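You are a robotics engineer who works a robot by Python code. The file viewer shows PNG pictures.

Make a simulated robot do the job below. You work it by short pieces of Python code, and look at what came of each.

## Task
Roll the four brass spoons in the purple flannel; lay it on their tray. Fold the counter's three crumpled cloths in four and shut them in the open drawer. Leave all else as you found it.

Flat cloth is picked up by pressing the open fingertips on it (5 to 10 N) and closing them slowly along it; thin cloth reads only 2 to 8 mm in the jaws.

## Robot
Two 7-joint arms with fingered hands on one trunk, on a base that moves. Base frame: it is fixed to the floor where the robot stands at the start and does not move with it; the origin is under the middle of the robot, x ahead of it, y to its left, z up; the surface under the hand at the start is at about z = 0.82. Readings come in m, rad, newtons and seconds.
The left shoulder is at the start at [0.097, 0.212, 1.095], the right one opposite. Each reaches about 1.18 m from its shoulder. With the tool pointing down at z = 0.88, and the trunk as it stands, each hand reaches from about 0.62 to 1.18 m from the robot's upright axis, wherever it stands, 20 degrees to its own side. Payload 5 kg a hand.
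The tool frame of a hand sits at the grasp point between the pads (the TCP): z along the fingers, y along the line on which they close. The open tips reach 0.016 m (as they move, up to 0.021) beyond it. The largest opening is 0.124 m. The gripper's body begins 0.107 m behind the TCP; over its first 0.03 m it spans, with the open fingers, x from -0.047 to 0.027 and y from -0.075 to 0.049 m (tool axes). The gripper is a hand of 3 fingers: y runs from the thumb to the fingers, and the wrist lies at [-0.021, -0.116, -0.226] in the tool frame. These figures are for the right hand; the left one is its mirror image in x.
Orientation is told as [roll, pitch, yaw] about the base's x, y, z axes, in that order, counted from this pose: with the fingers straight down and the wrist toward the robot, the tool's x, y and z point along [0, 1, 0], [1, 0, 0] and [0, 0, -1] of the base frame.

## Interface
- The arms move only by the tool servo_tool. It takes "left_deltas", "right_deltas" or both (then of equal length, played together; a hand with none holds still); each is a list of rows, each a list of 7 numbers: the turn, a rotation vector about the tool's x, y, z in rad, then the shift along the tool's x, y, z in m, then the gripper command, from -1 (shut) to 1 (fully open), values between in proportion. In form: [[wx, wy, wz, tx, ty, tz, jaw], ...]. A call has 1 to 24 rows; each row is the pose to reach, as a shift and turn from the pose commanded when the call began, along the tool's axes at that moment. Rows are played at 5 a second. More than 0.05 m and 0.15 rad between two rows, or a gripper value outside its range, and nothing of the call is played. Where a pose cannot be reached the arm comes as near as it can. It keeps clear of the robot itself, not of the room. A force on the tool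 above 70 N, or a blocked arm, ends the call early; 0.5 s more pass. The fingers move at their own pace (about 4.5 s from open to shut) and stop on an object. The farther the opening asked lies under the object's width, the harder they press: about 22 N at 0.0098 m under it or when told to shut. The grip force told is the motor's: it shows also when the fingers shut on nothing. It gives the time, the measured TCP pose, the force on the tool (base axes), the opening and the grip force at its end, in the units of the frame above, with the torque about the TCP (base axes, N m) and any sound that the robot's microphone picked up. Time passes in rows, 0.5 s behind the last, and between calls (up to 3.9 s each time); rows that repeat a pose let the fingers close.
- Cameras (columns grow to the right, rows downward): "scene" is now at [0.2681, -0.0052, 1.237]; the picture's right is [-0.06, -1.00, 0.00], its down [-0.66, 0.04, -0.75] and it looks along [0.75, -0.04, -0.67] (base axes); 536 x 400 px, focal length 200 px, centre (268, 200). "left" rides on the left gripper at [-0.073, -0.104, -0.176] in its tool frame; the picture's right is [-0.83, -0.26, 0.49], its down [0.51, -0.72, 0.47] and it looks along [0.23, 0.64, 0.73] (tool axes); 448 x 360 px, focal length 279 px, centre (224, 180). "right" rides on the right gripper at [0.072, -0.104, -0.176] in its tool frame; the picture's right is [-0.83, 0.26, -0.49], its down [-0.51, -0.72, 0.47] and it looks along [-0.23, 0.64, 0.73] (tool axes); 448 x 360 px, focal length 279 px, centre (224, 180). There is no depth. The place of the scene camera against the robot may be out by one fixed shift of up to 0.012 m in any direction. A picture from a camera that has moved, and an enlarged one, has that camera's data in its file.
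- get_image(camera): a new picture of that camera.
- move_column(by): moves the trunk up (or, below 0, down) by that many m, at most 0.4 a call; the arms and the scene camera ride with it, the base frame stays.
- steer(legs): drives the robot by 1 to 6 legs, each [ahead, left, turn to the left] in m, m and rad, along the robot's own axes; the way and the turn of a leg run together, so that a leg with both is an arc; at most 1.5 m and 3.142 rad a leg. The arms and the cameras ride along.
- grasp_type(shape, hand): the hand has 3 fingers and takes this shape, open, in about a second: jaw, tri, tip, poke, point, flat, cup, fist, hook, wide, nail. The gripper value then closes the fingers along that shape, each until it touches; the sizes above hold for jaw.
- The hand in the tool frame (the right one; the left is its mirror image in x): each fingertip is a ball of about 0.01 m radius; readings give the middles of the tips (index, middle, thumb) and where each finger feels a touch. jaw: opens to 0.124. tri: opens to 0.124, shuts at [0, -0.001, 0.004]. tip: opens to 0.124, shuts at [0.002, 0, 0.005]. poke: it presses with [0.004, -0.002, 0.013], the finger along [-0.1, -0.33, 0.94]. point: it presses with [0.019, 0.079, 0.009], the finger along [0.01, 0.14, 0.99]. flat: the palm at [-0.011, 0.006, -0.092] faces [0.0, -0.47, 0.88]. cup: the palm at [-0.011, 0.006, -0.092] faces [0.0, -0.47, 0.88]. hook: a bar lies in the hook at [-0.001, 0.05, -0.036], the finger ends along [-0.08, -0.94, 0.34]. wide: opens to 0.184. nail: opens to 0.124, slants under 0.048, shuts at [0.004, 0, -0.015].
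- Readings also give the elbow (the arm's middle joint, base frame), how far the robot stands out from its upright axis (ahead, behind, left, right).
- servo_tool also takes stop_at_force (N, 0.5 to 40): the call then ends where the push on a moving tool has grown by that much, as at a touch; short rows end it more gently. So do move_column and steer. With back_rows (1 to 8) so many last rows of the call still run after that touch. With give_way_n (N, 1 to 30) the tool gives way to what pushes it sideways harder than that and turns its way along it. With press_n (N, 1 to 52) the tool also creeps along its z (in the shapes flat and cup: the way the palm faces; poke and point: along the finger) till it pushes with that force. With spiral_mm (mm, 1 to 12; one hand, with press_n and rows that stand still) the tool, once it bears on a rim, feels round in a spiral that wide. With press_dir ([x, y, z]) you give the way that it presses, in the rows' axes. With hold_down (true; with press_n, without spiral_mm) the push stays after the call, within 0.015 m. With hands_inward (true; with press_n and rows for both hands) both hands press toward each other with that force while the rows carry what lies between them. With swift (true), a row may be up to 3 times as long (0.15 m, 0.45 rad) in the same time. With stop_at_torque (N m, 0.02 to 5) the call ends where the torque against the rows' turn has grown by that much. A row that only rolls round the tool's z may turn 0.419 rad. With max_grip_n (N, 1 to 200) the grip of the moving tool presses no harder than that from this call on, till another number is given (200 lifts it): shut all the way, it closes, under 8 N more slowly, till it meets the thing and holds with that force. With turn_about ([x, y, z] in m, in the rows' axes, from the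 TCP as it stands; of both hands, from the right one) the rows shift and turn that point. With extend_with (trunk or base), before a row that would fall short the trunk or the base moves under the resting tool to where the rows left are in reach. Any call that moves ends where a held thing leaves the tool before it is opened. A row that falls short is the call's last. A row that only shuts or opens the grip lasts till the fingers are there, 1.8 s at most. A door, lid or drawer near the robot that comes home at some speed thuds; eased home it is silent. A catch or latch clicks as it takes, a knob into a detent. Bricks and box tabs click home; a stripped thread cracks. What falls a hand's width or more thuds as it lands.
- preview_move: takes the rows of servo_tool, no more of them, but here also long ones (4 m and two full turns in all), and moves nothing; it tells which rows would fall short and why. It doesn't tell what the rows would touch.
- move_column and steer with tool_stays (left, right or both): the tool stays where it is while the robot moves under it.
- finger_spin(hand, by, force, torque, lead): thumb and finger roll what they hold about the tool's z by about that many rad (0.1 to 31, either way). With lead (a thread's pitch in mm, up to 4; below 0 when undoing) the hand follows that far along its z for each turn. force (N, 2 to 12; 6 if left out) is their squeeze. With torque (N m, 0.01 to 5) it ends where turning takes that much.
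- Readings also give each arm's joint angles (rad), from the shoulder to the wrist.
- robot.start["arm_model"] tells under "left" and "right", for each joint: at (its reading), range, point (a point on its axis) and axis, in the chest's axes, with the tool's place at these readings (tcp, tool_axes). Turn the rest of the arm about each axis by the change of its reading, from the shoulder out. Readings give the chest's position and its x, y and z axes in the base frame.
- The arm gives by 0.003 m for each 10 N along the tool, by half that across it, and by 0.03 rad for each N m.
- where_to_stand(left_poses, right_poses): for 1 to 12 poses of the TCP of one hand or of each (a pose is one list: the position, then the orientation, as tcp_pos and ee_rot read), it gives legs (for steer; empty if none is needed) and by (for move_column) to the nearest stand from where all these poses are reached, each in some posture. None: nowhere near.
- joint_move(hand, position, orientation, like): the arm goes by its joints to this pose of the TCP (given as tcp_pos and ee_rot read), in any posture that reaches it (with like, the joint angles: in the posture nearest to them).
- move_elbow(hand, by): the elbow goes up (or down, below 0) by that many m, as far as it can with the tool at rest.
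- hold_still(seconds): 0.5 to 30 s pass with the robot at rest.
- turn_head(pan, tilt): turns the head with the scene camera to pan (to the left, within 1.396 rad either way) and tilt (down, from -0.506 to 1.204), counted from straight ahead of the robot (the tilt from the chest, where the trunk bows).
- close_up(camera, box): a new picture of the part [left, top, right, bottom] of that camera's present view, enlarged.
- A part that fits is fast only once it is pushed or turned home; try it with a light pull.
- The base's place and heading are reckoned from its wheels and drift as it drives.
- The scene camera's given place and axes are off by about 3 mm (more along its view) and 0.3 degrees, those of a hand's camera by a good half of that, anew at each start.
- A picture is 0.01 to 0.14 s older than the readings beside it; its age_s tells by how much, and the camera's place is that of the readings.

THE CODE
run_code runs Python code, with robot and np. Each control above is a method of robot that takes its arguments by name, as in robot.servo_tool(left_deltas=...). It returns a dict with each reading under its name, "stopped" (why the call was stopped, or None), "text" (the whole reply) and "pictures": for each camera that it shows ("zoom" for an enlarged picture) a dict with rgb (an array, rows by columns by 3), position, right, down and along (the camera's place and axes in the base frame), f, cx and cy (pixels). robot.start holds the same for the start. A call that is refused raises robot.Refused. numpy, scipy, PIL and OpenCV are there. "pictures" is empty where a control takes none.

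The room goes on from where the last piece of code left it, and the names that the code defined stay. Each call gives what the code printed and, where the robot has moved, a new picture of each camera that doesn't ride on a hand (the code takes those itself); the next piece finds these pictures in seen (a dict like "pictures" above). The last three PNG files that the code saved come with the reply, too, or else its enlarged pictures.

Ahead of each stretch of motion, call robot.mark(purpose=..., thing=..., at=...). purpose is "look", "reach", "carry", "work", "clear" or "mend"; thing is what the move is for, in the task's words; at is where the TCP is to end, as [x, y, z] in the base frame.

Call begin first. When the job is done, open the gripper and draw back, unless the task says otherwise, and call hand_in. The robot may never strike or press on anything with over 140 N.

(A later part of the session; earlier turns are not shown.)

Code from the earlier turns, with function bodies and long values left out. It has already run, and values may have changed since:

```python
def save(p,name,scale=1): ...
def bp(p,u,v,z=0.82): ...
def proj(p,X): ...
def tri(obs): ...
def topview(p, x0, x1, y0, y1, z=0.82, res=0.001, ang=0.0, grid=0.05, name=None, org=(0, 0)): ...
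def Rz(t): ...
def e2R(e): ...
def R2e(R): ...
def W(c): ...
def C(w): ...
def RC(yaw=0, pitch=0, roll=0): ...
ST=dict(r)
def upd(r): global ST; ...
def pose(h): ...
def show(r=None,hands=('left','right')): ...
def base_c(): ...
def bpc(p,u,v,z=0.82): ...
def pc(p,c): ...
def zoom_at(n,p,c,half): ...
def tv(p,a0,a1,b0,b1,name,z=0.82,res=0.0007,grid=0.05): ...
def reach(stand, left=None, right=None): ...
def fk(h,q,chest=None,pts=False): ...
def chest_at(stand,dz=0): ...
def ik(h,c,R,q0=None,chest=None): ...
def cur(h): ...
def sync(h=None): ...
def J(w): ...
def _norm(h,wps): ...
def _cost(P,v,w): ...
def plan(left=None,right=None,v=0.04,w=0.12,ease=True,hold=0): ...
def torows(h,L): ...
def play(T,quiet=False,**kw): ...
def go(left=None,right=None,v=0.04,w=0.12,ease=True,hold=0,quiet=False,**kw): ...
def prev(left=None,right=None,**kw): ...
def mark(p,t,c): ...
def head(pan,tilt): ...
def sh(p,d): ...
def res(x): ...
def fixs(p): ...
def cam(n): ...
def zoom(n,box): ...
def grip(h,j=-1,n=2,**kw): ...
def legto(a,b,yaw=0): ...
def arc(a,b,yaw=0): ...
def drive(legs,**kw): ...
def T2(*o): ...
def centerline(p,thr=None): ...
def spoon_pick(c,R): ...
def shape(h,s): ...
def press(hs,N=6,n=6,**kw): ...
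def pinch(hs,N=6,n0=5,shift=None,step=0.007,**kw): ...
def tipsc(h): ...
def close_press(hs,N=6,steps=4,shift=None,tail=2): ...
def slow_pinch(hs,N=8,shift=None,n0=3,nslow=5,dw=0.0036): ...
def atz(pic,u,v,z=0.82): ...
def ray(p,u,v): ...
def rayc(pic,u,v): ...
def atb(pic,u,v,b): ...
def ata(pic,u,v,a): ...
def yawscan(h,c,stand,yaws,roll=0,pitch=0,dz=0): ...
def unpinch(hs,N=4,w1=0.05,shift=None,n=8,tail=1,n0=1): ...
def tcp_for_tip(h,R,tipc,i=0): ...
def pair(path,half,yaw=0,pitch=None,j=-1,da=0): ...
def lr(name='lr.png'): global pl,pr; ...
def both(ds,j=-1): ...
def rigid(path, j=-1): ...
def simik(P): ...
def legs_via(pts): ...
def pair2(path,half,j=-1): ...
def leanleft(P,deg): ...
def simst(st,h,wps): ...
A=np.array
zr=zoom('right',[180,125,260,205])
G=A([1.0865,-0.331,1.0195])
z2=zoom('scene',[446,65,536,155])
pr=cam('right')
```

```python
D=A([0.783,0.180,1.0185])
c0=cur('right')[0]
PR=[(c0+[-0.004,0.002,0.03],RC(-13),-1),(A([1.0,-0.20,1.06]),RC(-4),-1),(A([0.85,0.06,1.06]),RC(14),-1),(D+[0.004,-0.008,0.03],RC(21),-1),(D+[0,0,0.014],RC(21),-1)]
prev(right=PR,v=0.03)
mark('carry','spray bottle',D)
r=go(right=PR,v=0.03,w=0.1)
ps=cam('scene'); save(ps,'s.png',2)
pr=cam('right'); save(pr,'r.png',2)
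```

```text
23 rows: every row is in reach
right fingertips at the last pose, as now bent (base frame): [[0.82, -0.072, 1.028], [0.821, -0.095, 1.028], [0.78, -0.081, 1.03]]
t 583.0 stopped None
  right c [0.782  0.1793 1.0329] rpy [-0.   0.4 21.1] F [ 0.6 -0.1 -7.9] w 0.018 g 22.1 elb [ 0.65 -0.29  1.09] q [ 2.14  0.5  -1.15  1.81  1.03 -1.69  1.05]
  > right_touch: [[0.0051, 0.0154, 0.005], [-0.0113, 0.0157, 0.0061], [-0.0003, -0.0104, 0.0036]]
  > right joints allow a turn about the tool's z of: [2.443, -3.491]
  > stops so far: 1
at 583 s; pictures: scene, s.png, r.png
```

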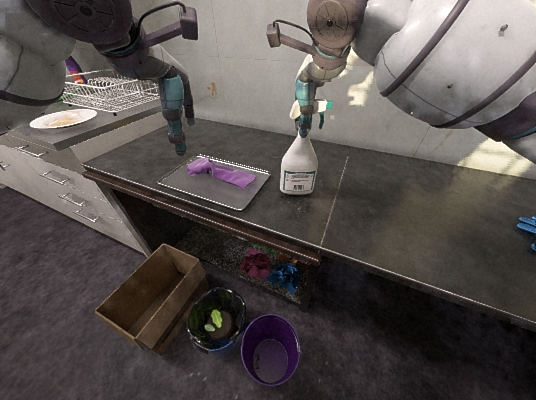

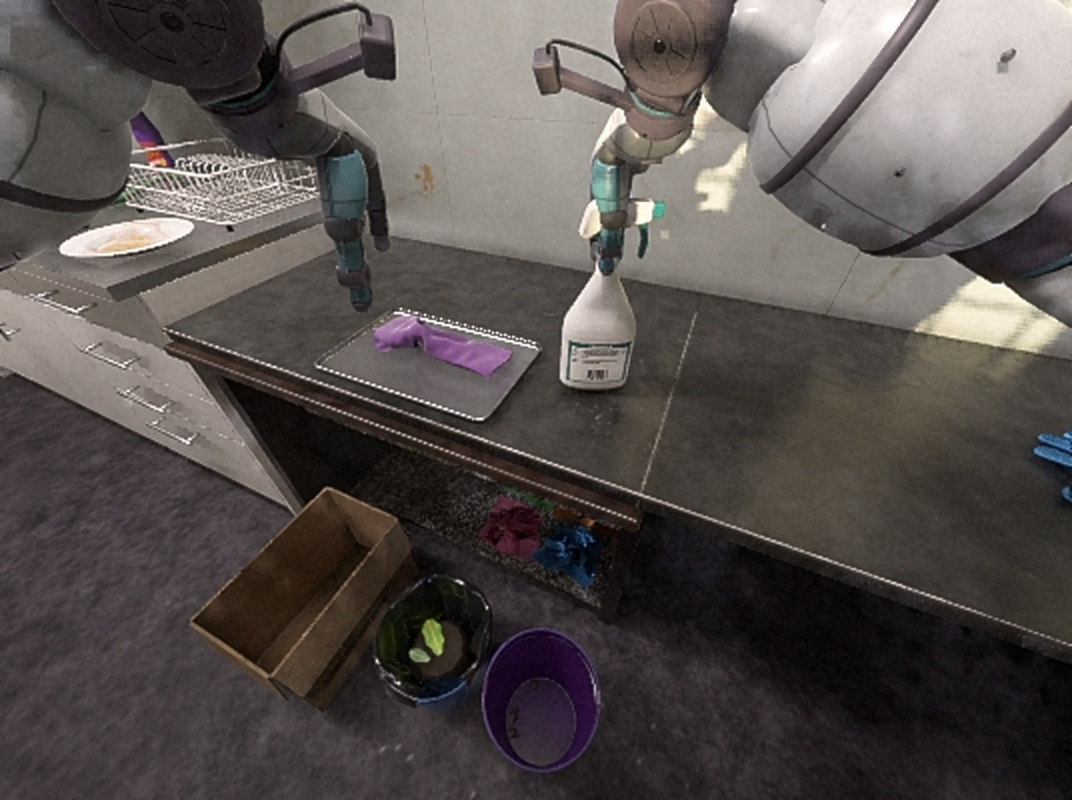

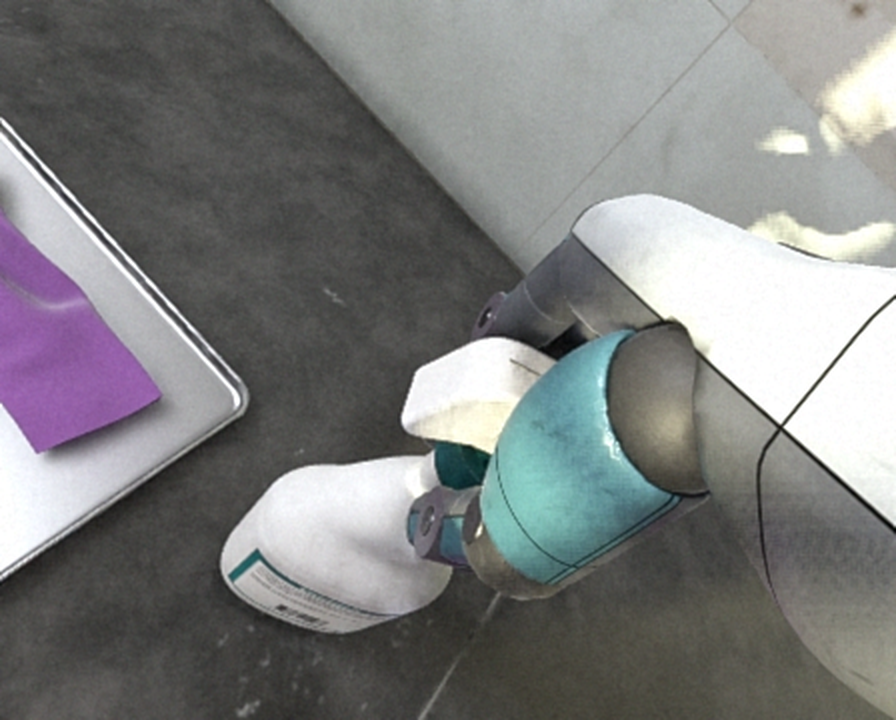

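```python
c0,R0=cur('right')
T={'right':[(np.r_[D[:2],c0[2]-0.002*(i+1)],RC(21),-1) for i in range(12)]}
r=play(T,stop_at_force=7)
pr=cam('right'); save(pr,'r.png',2)
```

```text
t 585.5 stopped stopped in row 10 (right hand): the force on the tool changed by as much as was asked; the commanded pose now lies on the row's line, as far along as the tool got
  right c [0.7819 0.1793 1.0213] rpy [-0.   0.5 21.1] F [ 0.   0.  -5.8] w 0.018 g 21.7 elb [ 0.65 -0.29  1.08] q [ 2.13  0.5  -1.15  1.82  1.01 -1.68  1.05]
  > right_touch: [[0.0049, 0.0159, 0.005], [-0.011, 0.0161, 0.0042], [-0.0004, -0.0102, 0.0041]]
  > right joints allow a turn about the tool's z of: [2.443, -3.665]
  > stops so far: 1
  > stopped in row 10 (right hand): the force on the tool changed by as much as was asked; the commanded pose now lies on the row's line, as far along as the tool got
at 585 s; pictures: scene, r.png
```

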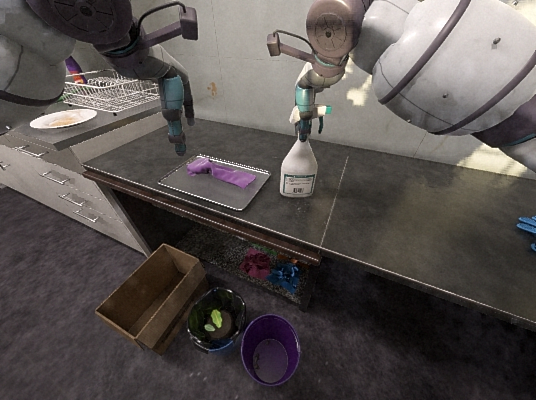

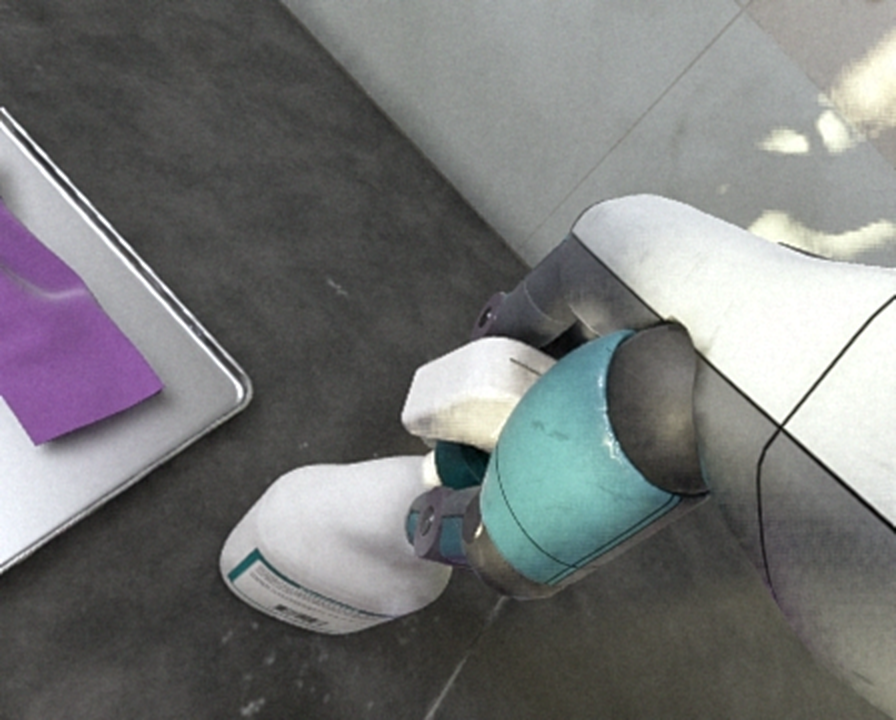

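```python
c0,R0=cur('right')
c1=c0+[0,0,-0.0017]
mark('clear','spray bottle',A([0.60,-0.10,1.14]))
T={'right':[(c1,R0,-1),(c1,R0,J(0.026)),(c1,R0,J(0.04)),(c1,R0,J(0.09)),(c1,R0,J(0.09))]}
r=play(T)
pr=cam('right'); save(pr,'r.png',2)
```

```text
t 589.1 stopped None
  right c [0.7815 0.1785 1.0184] rpy [-0.1  0.4 21.1] F [0.2 0.1 0.2] w 0.0913 g 0.1 elb [ 0.65 -0.29  1.08] q [ 2.12  0.5  -1.15  1.82  1.01 -1.68  1.05]
  > right joints allow a turn about the tool's z of: [2.443, -3.665]
  > stops so far: 1
at 589 s; pictures: scene, r.png
```

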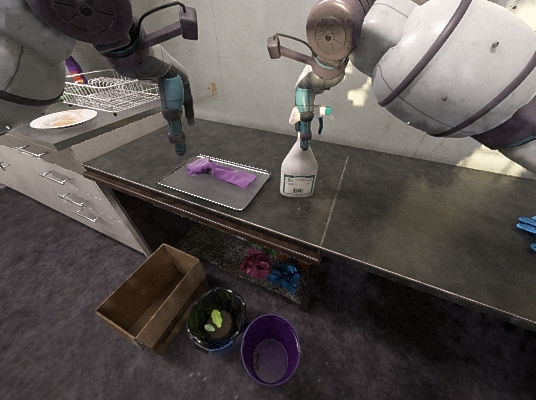

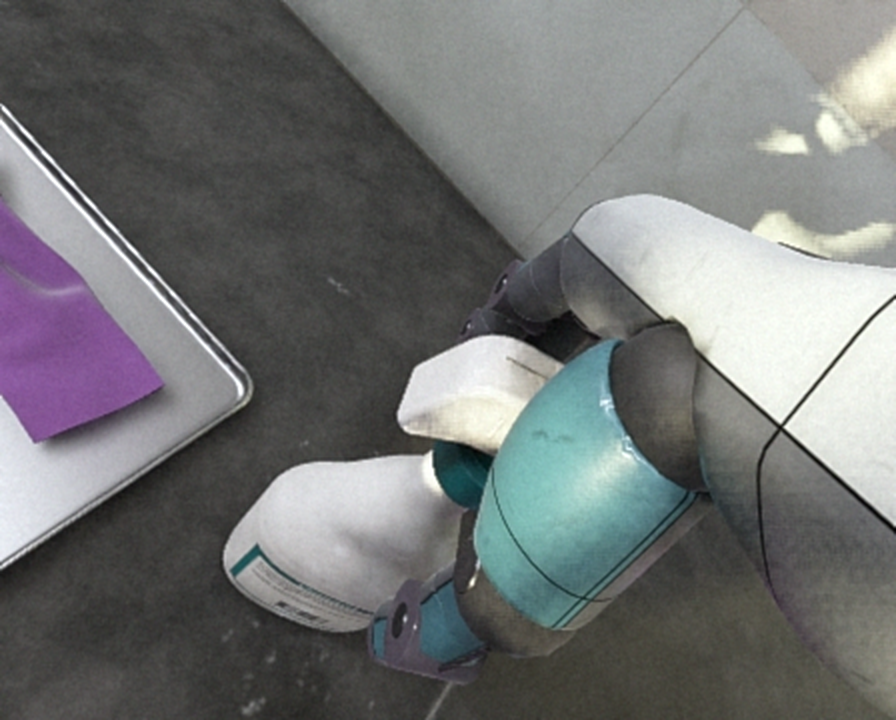

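```python
c0,R0=cur('right')
PR=[(c0+[0,0,0.06],R0,J(0.11)),(c0+[0,0,0.115],R0,1),(c0+[-0.03,-0.09,0.135],RC(19),1),(A([0.62,-0.16,1.14]),RC(15),1)]
mark('clear','spray bottle',PR[-1][0])
r=go(right=PR,v=0.04)
ps=cam('scene'); save(ps,'s.png',2)
tv(ps,0.5,1.25,-0.5,0.7,'t1.png',res=0.0012)
z1=zoom('scene',[150,90,360,247]); save(z1,'z1.png',2)
```

```text
t 592.4 stopped None
  right c [ 0.6204 -0.1597  1.1398] rpy [ 0.3 -0.4 14.9] F [ 0.1 -0.4  0.3] w 0.1173 g 0.2 elb [ 0.46 -0.59  1.14] q [ 2.32  1.23 -0.93  2.33  1.54 -1.78  1.03]
  > right joints allow a turn about the tool's z of: [0.698, -2.967]
  > stops so far: 1
at 594 s; pictures: scene, s.png, t1.png, z1.png
```

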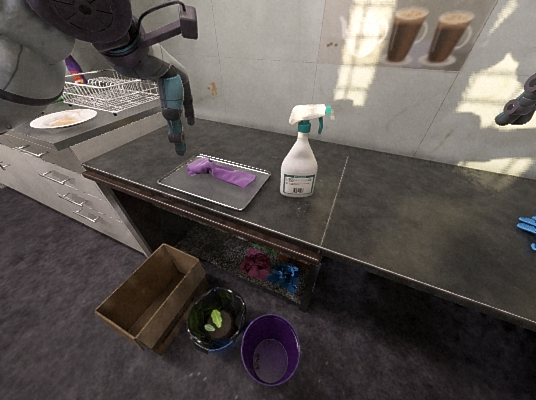

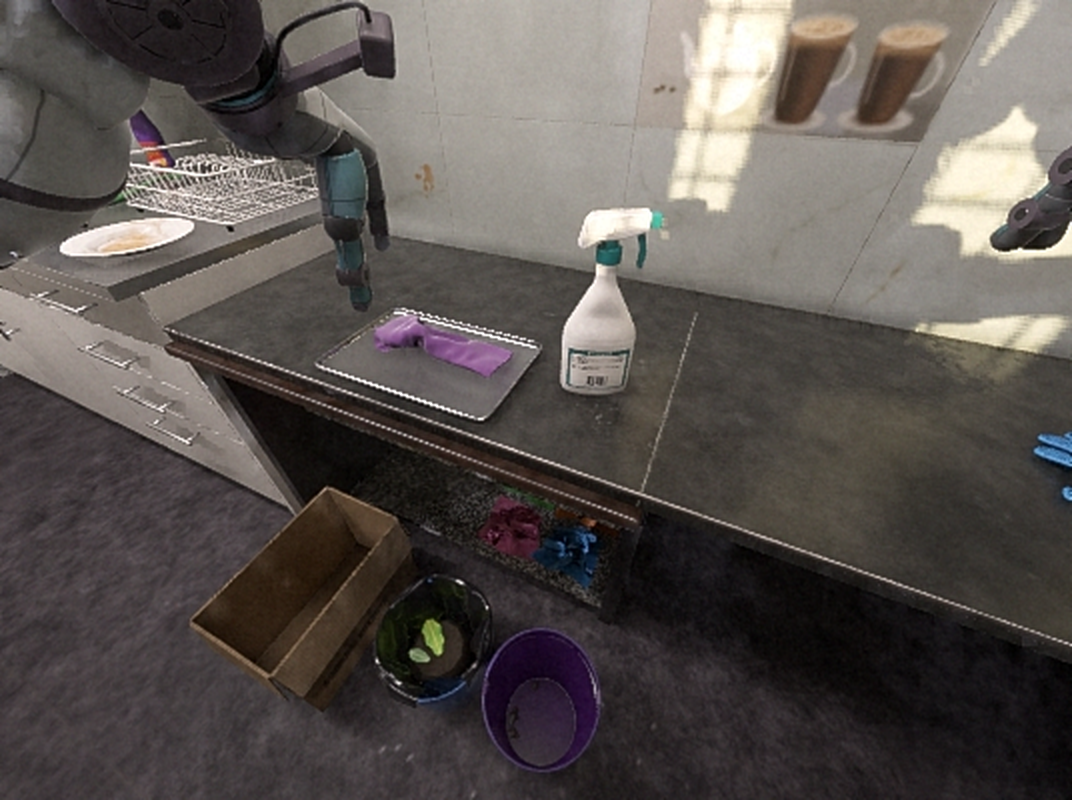

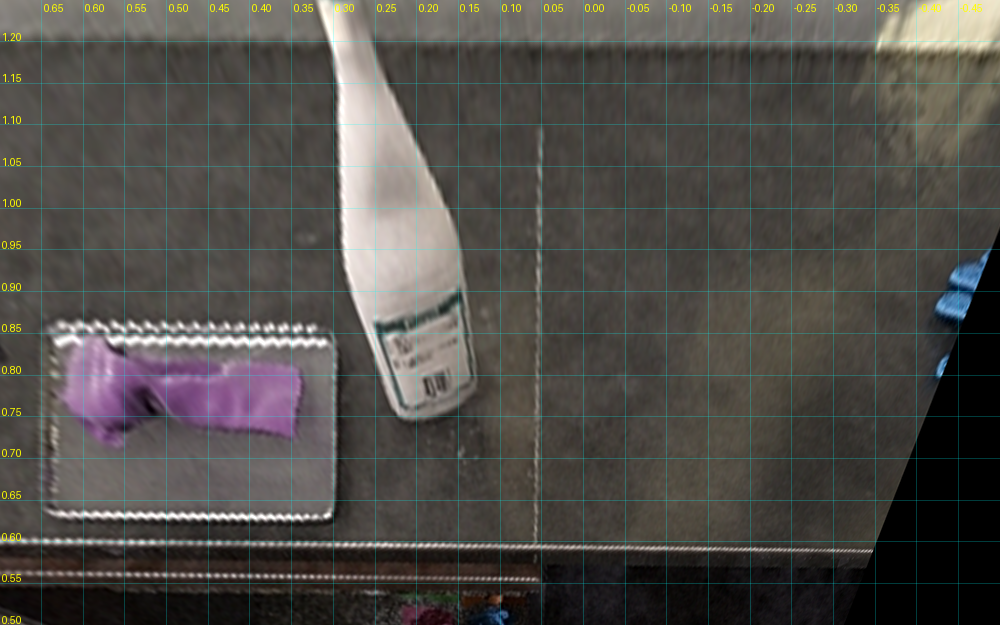

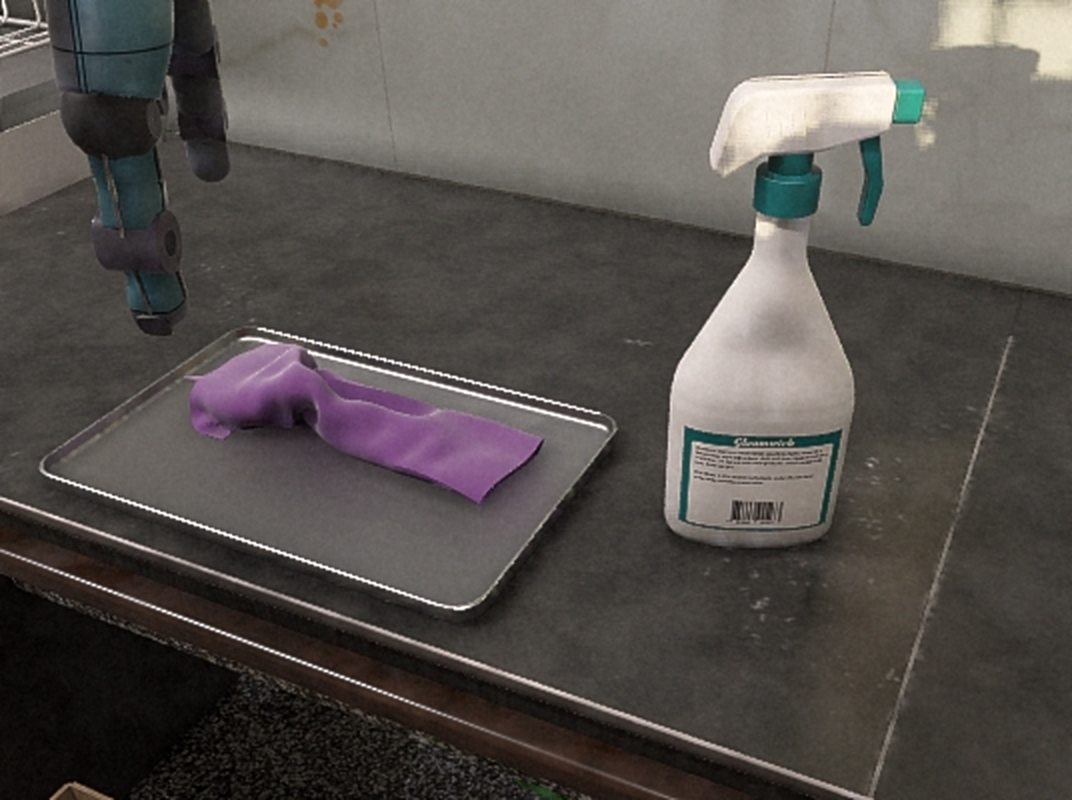

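Request:
hand_in()

```text
Handed in.
```

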